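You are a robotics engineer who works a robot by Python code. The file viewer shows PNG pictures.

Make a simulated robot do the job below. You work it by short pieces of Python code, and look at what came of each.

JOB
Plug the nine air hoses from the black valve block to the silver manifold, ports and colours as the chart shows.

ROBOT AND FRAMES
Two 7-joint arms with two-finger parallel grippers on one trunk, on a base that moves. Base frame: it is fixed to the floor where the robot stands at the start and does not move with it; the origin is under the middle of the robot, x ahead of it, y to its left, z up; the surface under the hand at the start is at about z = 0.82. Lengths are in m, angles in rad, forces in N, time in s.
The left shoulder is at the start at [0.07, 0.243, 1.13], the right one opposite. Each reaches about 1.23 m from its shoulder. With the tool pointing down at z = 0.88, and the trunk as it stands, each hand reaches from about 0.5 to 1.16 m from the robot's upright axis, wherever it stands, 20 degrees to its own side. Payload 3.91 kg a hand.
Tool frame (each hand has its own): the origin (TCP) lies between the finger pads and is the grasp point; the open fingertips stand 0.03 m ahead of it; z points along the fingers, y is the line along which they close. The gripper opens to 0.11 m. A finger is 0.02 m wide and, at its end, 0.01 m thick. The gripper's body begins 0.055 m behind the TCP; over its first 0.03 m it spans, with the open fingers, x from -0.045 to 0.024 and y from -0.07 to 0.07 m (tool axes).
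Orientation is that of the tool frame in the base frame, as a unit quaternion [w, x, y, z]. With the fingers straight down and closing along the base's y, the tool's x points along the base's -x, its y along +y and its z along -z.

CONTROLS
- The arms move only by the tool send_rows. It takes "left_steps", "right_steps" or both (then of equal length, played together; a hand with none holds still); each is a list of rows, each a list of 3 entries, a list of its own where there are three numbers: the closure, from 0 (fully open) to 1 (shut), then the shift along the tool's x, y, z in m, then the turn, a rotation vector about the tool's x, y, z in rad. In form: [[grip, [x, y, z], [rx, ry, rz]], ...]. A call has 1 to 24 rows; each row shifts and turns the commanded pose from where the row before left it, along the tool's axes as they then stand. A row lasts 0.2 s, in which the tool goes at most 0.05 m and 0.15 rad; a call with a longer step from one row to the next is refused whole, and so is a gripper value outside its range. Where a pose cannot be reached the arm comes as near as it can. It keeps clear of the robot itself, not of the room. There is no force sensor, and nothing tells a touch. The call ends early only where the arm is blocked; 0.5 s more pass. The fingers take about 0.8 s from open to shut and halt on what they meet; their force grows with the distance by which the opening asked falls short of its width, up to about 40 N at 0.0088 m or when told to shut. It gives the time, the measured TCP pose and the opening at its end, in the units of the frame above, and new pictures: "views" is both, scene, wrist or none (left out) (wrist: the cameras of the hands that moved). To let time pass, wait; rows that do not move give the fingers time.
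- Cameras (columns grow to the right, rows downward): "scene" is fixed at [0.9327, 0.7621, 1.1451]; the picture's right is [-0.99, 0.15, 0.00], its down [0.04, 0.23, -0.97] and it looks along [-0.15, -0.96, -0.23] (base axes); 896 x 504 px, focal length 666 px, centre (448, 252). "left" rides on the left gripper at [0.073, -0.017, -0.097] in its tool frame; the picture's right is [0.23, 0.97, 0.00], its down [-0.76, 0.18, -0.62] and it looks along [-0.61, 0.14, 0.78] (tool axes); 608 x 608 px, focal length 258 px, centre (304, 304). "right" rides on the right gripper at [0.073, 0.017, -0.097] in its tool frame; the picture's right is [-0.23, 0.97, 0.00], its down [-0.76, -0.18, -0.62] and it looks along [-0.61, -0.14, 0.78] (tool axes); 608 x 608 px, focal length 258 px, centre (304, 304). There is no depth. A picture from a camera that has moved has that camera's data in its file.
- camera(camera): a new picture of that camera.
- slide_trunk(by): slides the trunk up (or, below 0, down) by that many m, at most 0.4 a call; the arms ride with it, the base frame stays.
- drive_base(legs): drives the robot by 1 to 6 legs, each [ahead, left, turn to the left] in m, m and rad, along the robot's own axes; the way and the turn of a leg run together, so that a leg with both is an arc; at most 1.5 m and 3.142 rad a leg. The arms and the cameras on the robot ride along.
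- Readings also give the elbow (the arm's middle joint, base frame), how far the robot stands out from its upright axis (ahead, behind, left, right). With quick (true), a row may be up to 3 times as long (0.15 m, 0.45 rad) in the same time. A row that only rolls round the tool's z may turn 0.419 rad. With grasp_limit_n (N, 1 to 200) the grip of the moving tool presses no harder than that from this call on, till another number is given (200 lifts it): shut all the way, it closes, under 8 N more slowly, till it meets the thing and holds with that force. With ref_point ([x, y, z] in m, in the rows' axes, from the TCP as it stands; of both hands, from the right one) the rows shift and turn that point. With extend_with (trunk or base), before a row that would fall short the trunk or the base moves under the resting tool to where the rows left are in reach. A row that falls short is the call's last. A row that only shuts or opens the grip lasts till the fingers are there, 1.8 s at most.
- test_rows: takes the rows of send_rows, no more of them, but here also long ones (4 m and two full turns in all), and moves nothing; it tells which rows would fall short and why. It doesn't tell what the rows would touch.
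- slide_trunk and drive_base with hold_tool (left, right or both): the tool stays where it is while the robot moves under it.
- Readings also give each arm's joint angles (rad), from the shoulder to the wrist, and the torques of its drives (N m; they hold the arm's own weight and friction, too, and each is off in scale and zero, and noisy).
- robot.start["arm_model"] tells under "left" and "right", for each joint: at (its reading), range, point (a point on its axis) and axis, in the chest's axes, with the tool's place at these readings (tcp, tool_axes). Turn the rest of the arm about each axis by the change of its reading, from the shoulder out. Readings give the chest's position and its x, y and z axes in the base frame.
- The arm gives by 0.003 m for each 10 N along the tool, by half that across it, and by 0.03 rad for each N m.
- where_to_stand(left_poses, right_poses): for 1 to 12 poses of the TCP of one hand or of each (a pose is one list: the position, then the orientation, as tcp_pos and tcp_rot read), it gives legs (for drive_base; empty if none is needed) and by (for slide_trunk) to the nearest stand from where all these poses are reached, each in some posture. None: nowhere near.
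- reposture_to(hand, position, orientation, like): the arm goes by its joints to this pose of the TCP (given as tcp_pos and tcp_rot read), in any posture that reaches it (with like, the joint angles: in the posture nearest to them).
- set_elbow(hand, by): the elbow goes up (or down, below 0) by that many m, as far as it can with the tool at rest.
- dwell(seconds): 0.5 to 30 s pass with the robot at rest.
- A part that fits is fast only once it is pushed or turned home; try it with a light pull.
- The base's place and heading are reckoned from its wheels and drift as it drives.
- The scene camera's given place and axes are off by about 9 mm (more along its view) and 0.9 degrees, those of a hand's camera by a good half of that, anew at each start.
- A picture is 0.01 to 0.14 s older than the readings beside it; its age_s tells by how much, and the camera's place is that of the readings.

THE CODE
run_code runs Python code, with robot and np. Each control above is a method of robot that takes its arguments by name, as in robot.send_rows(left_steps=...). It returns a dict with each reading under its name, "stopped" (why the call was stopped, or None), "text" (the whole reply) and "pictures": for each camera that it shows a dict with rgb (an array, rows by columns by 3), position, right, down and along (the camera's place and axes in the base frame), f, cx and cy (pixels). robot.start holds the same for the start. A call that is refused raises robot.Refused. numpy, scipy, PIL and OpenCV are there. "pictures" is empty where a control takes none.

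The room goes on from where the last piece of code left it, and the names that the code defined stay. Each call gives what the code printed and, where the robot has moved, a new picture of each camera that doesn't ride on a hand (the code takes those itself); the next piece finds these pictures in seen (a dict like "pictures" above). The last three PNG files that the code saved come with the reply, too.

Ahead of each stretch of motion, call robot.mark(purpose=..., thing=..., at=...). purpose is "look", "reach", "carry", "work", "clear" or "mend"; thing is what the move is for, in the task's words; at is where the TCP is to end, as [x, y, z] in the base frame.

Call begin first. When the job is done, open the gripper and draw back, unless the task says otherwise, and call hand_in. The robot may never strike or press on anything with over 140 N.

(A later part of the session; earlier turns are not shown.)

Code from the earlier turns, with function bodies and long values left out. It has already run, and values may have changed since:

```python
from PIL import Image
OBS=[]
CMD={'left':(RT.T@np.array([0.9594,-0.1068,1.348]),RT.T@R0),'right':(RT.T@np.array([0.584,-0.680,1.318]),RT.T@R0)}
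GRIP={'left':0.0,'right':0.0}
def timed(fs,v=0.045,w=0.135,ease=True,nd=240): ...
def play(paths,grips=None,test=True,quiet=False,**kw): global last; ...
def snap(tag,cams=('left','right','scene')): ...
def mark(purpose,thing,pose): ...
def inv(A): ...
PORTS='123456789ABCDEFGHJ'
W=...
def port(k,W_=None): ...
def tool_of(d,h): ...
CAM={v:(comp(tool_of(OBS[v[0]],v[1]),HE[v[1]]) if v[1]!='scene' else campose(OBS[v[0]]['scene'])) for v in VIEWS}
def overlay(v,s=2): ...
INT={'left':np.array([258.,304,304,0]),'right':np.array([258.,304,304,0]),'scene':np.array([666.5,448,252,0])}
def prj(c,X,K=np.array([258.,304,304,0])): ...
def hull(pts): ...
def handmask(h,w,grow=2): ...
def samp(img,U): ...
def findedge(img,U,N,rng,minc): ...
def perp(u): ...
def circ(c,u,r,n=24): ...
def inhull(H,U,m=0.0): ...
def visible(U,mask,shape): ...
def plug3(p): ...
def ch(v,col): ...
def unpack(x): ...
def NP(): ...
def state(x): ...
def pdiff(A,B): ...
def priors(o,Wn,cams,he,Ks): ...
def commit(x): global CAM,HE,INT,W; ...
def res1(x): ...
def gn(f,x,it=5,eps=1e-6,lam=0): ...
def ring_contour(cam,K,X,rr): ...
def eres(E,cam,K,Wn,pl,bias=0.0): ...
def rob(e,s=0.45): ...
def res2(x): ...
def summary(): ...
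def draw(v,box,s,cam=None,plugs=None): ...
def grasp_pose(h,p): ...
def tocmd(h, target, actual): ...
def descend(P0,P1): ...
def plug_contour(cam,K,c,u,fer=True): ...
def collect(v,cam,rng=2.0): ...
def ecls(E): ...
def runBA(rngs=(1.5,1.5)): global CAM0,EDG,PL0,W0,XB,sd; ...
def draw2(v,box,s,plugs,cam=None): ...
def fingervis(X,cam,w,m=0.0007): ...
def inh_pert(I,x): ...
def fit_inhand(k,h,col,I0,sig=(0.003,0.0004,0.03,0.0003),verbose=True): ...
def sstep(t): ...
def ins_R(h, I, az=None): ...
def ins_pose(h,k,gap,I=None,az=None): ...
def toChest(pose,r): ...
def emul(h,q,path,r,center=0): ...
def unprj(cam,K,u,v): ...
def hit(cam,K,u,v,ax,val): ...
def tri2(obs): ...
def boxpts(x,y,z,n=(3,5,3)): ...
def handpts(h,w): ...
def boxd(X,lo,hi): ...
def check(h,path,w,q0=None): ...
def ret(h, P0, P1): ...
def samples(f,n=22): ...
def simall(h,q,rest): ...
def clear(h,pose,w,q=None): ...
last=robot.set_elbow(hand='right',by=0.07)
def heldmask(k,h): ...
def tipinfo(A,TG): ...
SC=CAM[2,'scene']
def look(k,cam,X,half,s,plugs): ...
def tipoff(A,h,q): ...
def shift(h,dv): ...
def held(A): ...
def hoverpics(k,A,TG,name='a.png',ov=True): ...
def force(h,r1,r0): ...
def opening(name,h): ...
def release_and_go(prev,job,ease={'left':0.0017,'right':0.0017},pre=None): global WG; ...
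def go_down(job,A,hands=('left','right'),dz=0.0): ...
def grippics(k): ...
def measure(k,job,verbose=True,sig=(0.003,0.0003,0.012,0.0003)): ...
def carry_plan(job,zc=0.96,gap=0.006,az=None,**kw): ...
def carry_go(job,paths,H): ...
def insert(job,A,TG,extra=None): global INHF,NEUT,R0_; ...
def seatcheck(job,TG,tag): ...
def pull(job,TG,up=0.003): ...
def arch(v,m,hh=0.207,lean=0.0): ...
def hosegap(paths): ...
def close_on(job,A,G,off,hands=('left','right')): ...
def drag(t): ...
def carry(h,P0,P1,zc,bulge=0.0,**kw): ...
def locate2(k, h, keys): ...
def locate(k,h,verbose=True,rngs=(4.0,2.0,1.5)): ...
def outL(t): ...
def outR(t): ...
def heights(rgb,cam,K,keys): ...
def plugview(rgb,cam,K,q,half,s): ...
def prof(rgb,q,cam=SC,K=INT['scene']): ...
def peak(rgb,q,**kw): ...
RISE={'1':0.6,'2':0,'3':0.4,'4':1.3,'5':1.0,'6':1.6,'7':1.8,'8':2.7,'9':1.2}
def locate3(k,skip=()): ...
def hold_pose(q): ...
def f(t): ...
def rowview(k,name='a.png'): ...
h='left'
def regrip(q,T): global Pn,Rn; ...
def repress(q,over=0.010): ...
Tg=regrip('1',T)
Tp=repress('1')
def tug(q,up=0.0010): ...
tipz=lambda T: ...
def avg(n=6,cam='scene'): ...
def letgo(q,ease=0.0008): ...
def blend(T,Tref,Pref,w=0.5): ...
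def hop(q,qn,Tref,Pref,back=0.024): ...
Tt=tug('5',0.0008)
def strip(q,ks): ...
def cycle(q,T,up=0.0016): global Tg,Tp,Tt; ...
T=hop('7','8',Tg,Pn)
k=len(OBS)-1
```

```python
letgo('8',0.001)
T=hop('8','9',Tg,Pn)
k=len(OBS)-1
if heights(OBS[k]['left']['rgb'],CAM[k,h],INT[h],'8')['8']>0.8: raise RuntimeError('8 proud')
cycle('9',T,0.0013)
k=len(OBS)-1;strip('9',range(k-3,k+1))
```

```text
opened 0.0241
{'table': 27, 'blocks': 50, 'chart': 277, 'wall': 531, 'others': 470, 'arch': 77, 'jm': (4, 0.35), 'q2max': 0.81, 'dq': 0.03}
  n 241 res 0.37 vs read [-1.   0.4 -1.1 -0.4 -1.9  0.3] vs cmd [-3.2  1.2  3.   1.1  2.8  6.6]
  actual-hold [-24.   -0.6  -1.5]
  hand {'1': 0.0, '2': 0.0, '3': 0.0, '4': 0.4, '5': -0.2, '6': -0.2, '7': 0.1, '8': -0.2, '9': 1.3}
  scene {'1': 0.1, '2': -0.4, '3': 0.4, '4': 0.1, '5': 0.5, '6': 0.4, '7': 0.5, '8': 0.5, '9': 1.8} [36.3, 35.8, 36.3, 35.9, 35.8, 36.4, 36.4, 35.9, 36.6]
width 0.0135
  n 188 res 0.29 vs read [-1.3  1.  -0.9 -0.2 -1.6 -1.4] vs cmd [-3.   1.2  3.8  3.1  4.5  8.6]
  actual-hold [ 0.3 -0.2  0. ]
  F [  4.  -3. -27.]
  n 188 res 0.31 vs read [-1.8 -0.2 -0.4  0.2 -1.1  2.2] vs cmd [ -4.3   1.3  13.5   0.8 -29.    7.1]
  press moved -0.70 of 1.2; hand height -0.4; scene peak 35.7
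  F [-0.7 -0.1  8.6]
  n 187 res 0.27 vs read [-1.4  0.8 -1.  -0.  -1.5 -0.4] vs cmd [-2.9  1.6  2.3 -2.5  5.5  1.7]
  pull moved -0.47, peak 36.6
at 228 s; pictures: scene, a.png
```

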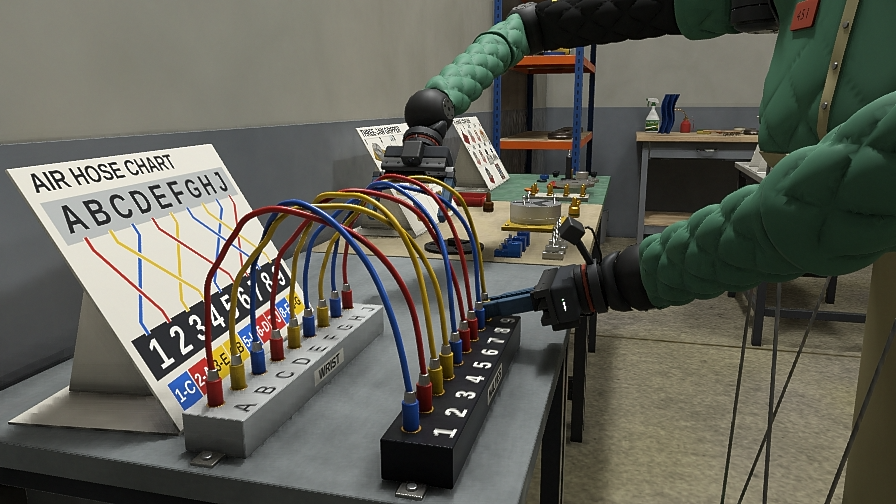

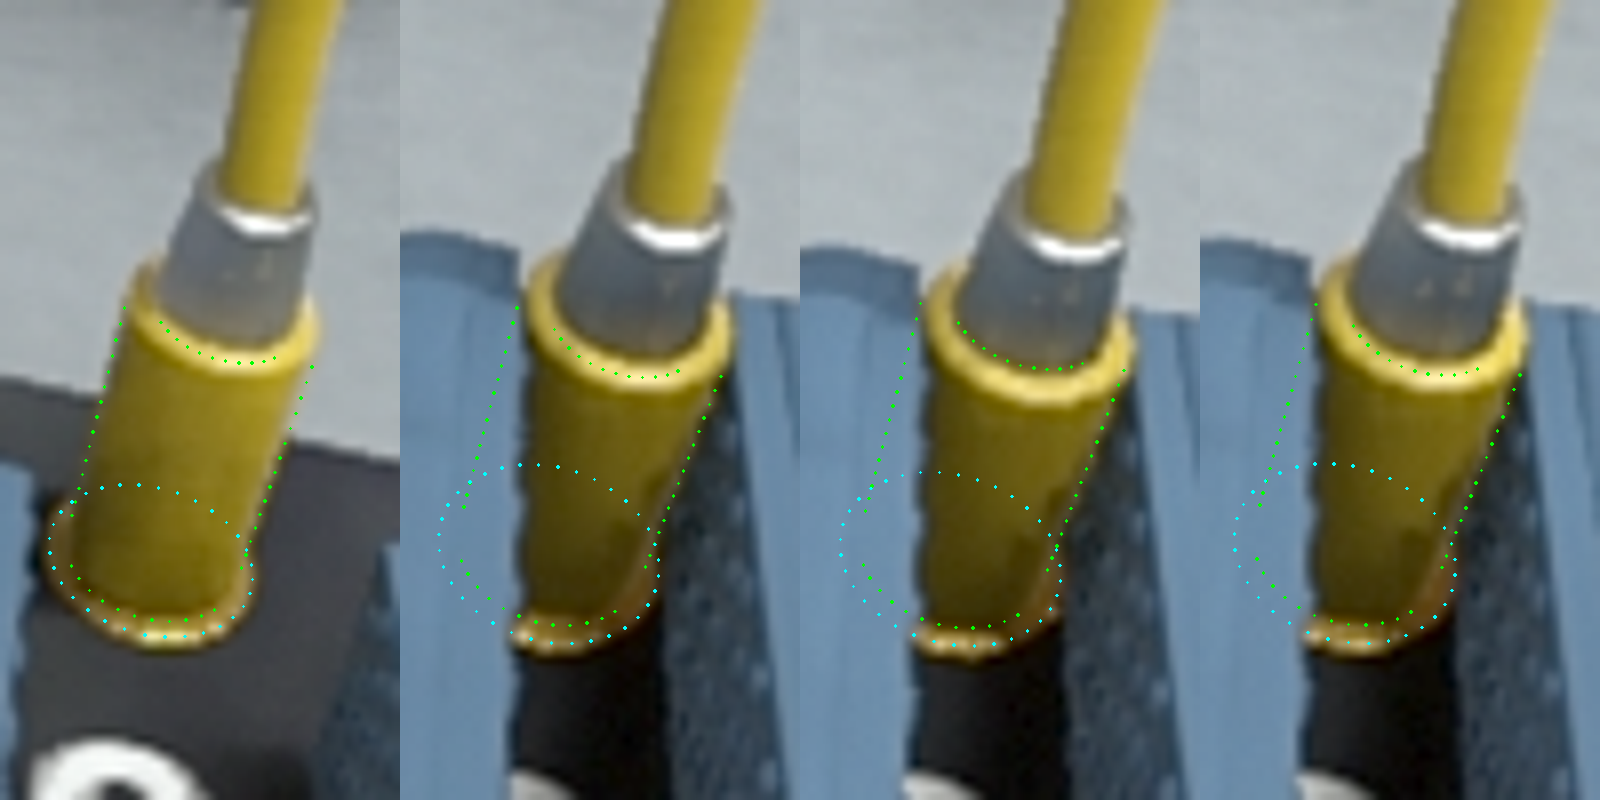

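```python
snap('tug 9b',cams=('left','scene'));k=len(OBS)-1;Tq=locate3(k,skip=('9',));print((tipz(Tq)-tipz(Tp))*1e3)
for kk in range(k-4,k+1): print(OBS[kk]['tag'],heights(OBS[kk]['left']['rgb'],CAM[kk,h],INT[h],'789'))
# foot of the plug against its ring: brightness profile down the front
import matplotlib
def foot(kk,q):
    cam=CAM[kk,h];o_=cam[0]-port(q);e1=np.r_[o_[:2],0];e1/=np.linalg.norm(e1);e2=np.cross([0,0,1],e1)
    zs=np.arange(-0.003,0.005,0.0004);X=port(q)+zs[:,None,None]*np.array([0,0,1.])+np.linspace(-0.0015,0.0015,5)[None,:,None]*e2+W['r']*e1
    im=OBS[kk]['left']['rgb'].astype(float);U=prj(cam,X,INT[h]);return np.round(samp(im[...,0],U).mean(1)).astype(int),np.round(samp(im[...,0]-im[...,1],U).mean(1)).astype(int)
for kk in range(k-4,k+1):
    a,b=foot(kk,'9');print(OBS[kk]['tag'],'\n ',a,'\n ',b)
```

```text
n 186 res 0.30 vs read [-1.4  0.8 -1.   0.1 -1.5 -0.4] vs cmd [-2.9  1.6  2.3 -2.4  5.4  1.7]
-0.48815075208286096
re9 {'7': 0.1, '8': -0.2, '9': 1.3}
regrip 9 {'7': 0.1, '8': -0.2, '9': 1.6}
repress 9 {'7': 0.1, '8': -0.4, '9': -0.4}
tug 9 {'7': 0.2, '8': -0.2, '9': 1.2}
tug 9b {'7': 0.2, '8': -0.2, '9': 1.2}
Traceback (most recent call last):
  File "code101", line 4, in <module>
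    import matplotlib
ModuleNotFoundError: No module named 'matplotlib'
at 228 s; pictures: none, as the robot has not moved
```

```python
n=Pn[0]+[0,0,-RISE['9']*1e-3]
mark('mend','press the air hose plug home in valve port 9',(n+[0,0,-0.010],Pn[1]))
play({h:[(n+[0,0,-0.006],Pn[1]),(n+[0,0,-0.010],Pn[1])]},quiet=True);print(np.round(force(h,last,Rn),1))
snap('repress 9c',cams=('left',));k=len(OBS)-1;Tq=locate3(k,skip=('9',));print(heights(OBS[k]['left']['rgb'],CAM[k,h],INT[h],'789'))
letgo('9',0.002)
snap('open 9',cams=('left','scene'));k=len(OBS)-1;Tq=locate3(k,skip=('9',));print(heights(OBS[k]['left']['rgb'],CAM[k,h],INT[h],'56789'))
av=avg();print('  scene',heights(av,SC,INT['scene'],'123456789'),[float(round(peak(av,x),1)) for x in '123456789'])
print(np.round((Tq[0]-hold_pose('9')[0])*1e3,1))
strip('9',[k-3,k-1,k]);
```

```text
[  1.8  -2.3 -22.3]
  n 186 res 0.27 vs read [-0.7  0.5 -0.2  0.3 -1.7 -0. ] vs cmd [ -3.6   1.5  12.4   0.9 -26.7   3.4]
{'7': 0.1, '8': -0.2, '9': -0.2}
opened 0.0242
  n 187 res 0.32 vs read [-1.8  0.9 -0.1 -0.2 -1.7 -0.4] vs cmd [-3.2  0.8  4.1  1.  -2.4  4.7]
{'5': 0.4, '6': -0.2, '7': 0.0, '8': -0.1, '9': 0.2}
  scene {'1': 0.1, '2': -0.3, '3': 0.4, '4': 0.2, '5': 0.5, '6': 0.3, '7': 0.5, '8': 0.5, '9': 1.2} [36.3, 35.8, 36.3, 35.9, 35.8, 36.5, 36.4, 35.9, 36.5]
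[-0.  -0.6 -1.4]
at 230 s; pictures: scene, a.png
```

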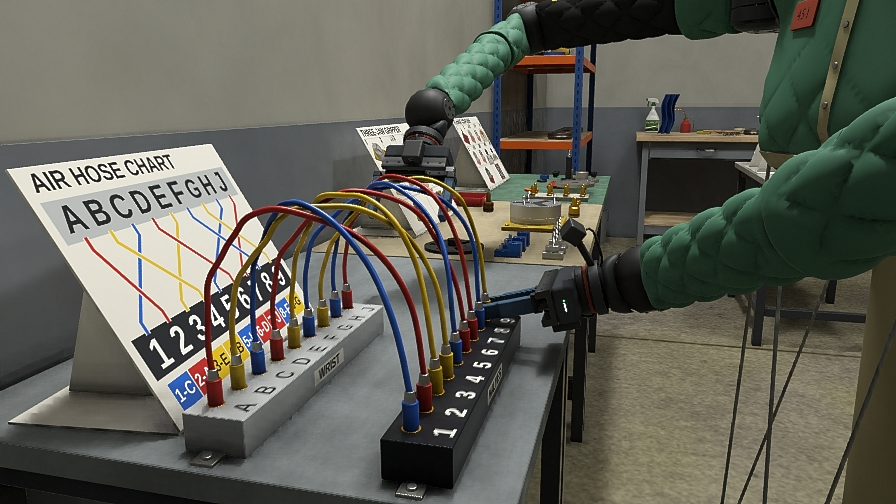

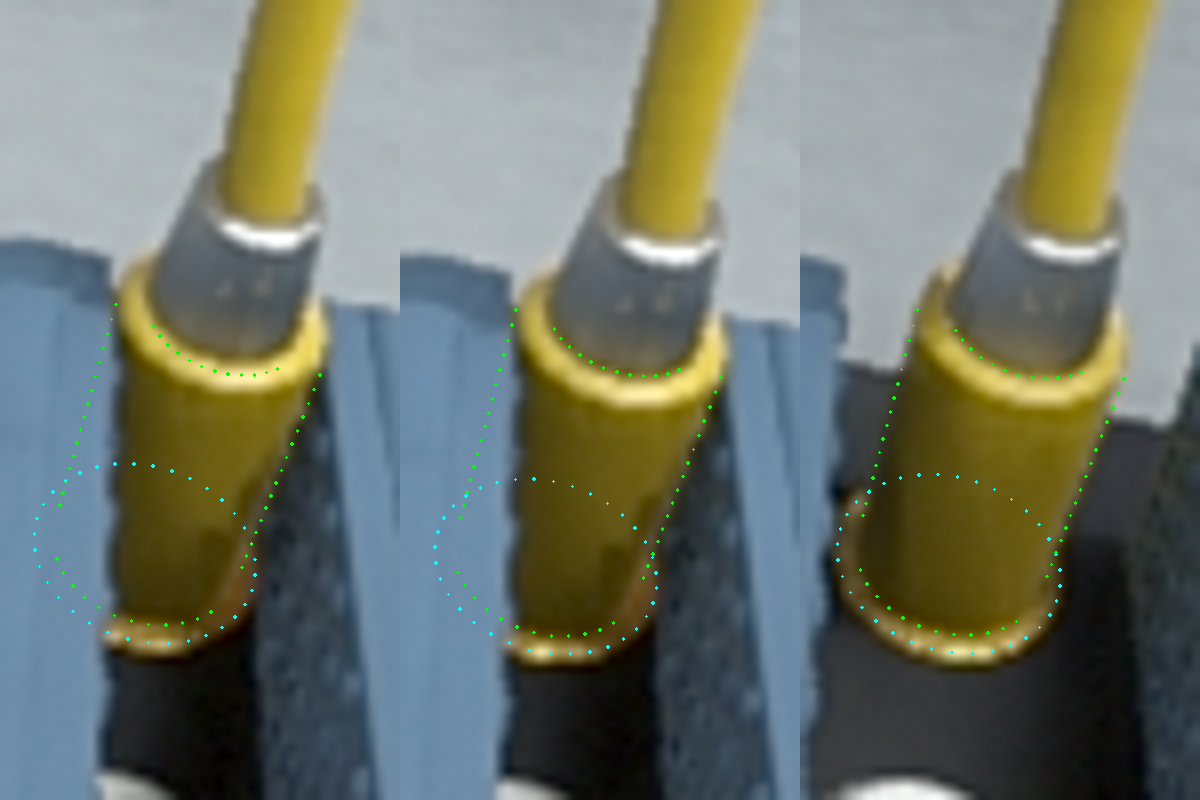

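```python
P0={'left':CMD['left']}
paths,tt=timed({h:outL},v=0.04,w=0.1)
print([np.round((p[0]-P0[h][0])*1e3).tolist() for p in paths[h]])
print(check(h,paths[h][2:],0.11)[0])
gr=[GRIP[h] if (P0[h][0][0]-(paths[h][i-1][0][0] if i else P0[h][0][0]))<0.04 else 0.0 for i in range(len(paths[h]))];print(gr)
mark('clear','air hoses, all nine plugged',paths[h][-1])
play(paths,{h:gr})
d=snap('final2');k=len(OBS)-1;T=locate3(k)
av=avg(8)
print('scene',heights(av,SC,INT['scene'],PORTS));print([float(round(peak(av,x),1)) for x in PORTS])
print('hand',heights(avg(6,'left'),CAM[k,h],INT[h],PORTS))
Image.fromarray(d['left']['rgb']).resize((1216,1216),Image.LANCZOS).save('a.png')
Image.fromarray(av.astype(np.uint8)).crop((0,130,560,504)).resize((1680,1122),Image.LANCZOS).save('b.png')
print(last['left_width'],last['right_width'])
```

```text
[[-18.0, 0.0, 0.0], [-54.0, 0.0, 3.0], [-88.0, 7.0, 11.0], [-114.0, 29.0, 21.0], [-134.0, 58.0, 31.0], [-140.0, 70.0, 35.0]]
{'table': 84, 'blocks': 128, 'chart': 354, 'wall': 609, 'others': 463, 'arch': 155, 'jm': (4, 0.16), 'q2max': 1.04, 'dq': 0.09}
[0.7818181818181817, 0.7818181818181817, 0.0, 0.0, 0.0, 0.0]
t 231.5 rows 6
  left gp [0.5779 0.3072 0.9085] err mm [-2.5 -1.1  3.8] mrad [3. 7. 7.] w 0.1097 q [ 1.18  1.05 -2.15  2.37 -0.77 -1.11 -1.23] elb [0.17 0.71 1.2 ]
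  right gp [0.8887 0.0619 0.9662] err mm [-0.4 -3.6  1.1] mrad [-3.  1.  4.] w 0.1095 q [ 1.56  1.   -1.96  1.97  1.63 -0.49 -0.33] elb [ 0.77 -0.54  1.31]
  n 254 res 0.48 vs read [-0.8 -0.  -0.   0.8 -0.9 -1.1] vs cmd [-3.4 -0.3  4.2  3.2  5.5  4.3]
scene {'1': 0.1, '2': -0.4, '3': 0.3, '4': 0.2, '5': 0.5, '6': 0.4, '7': 0.5, '8': 0.5, '9': 0.0, 'A': -0.3, 'B': -0.3, 'C': -0.1, 'D': -0.1, 'E': 0.1, 'F': 0.3, 'G': 0.5, 'H': 0.4, 'J': -0.3}
[36.3, 35.8, 36.3, 35.9, 35.8, 36.4, 36.4, 35.9, 36.5, 35.9, 36.0, 35.6, 35.5, 35.8, 35.5, 35.6, 36.4, 35.6]
hand {'1': 0.1, '2': -0.6, '3': 0.4, '4': -0.4, '5': 0.1, '6': -0.1, '7': 0.2, '8': -0.1, '9': -0.2, 'A': -0.1, 'B': -0.2, 'C': 0.3, 'D': -0.0, 'E': -0.1, 'F': 0.1, 'G': 0.4, 'H': 0.4, 'J': -3.1}
0.1097 0.1095
at 231 s; pictures: scene, a.png, b.png
```

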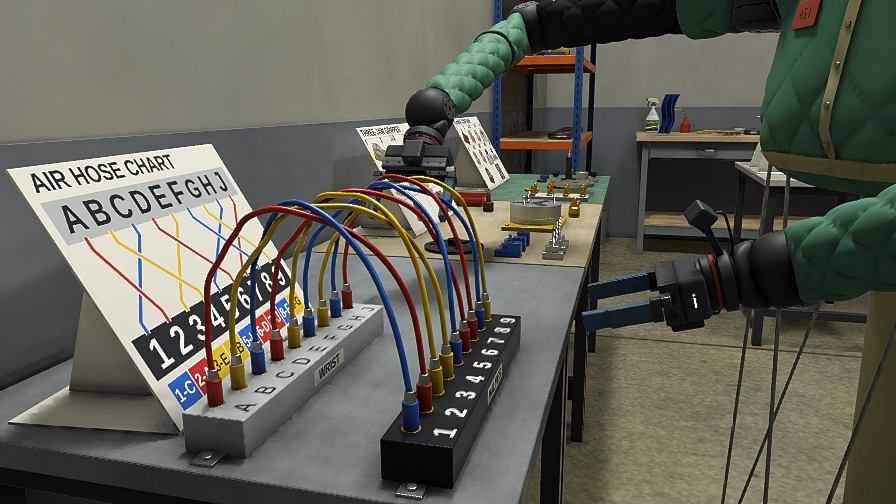

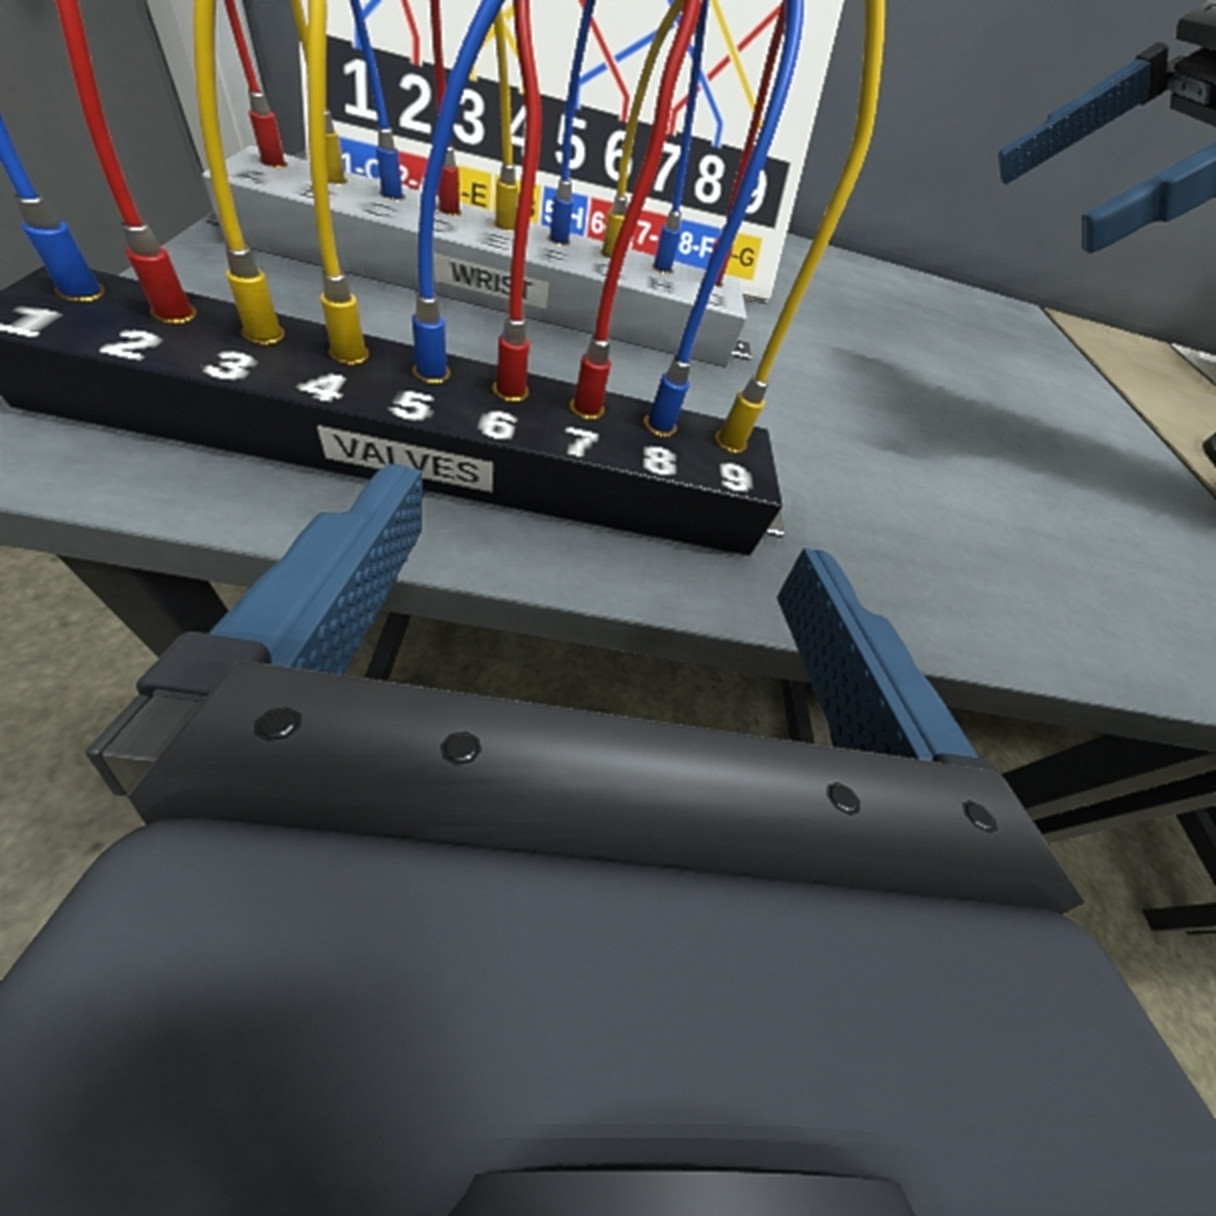

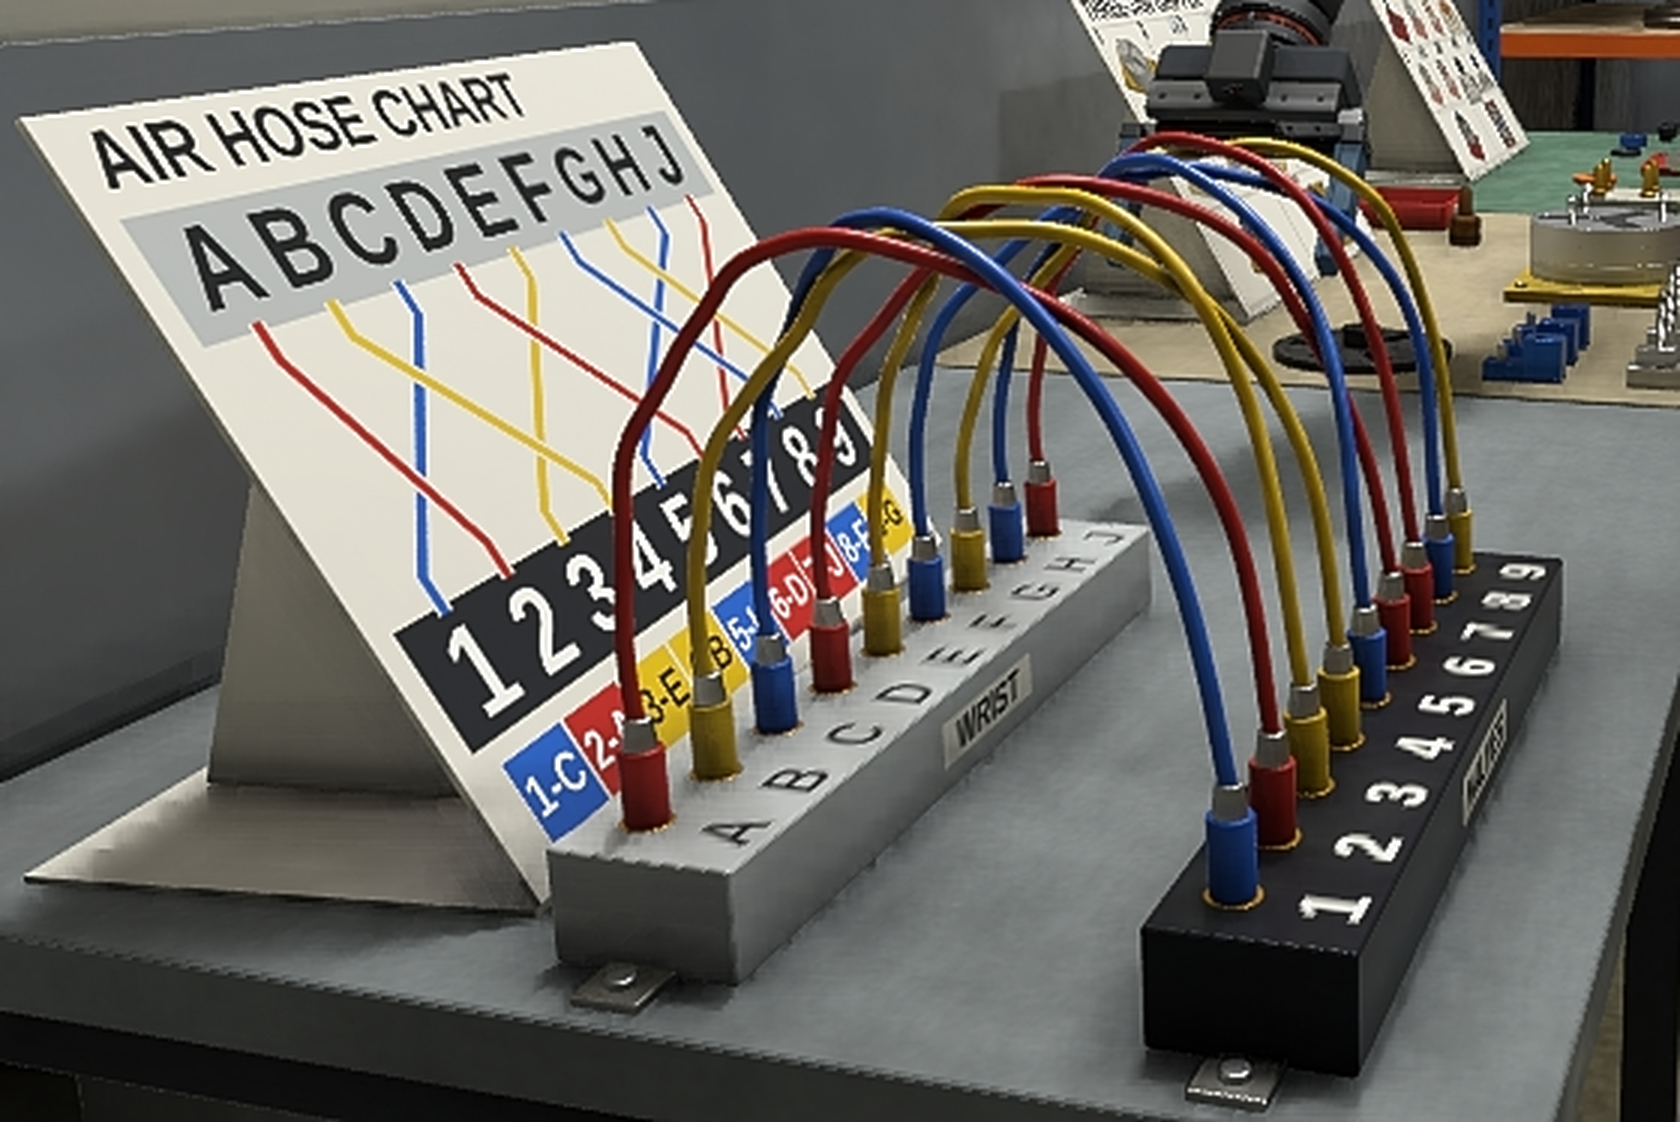

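Request:
hand_in()

```text
Handed in.
```

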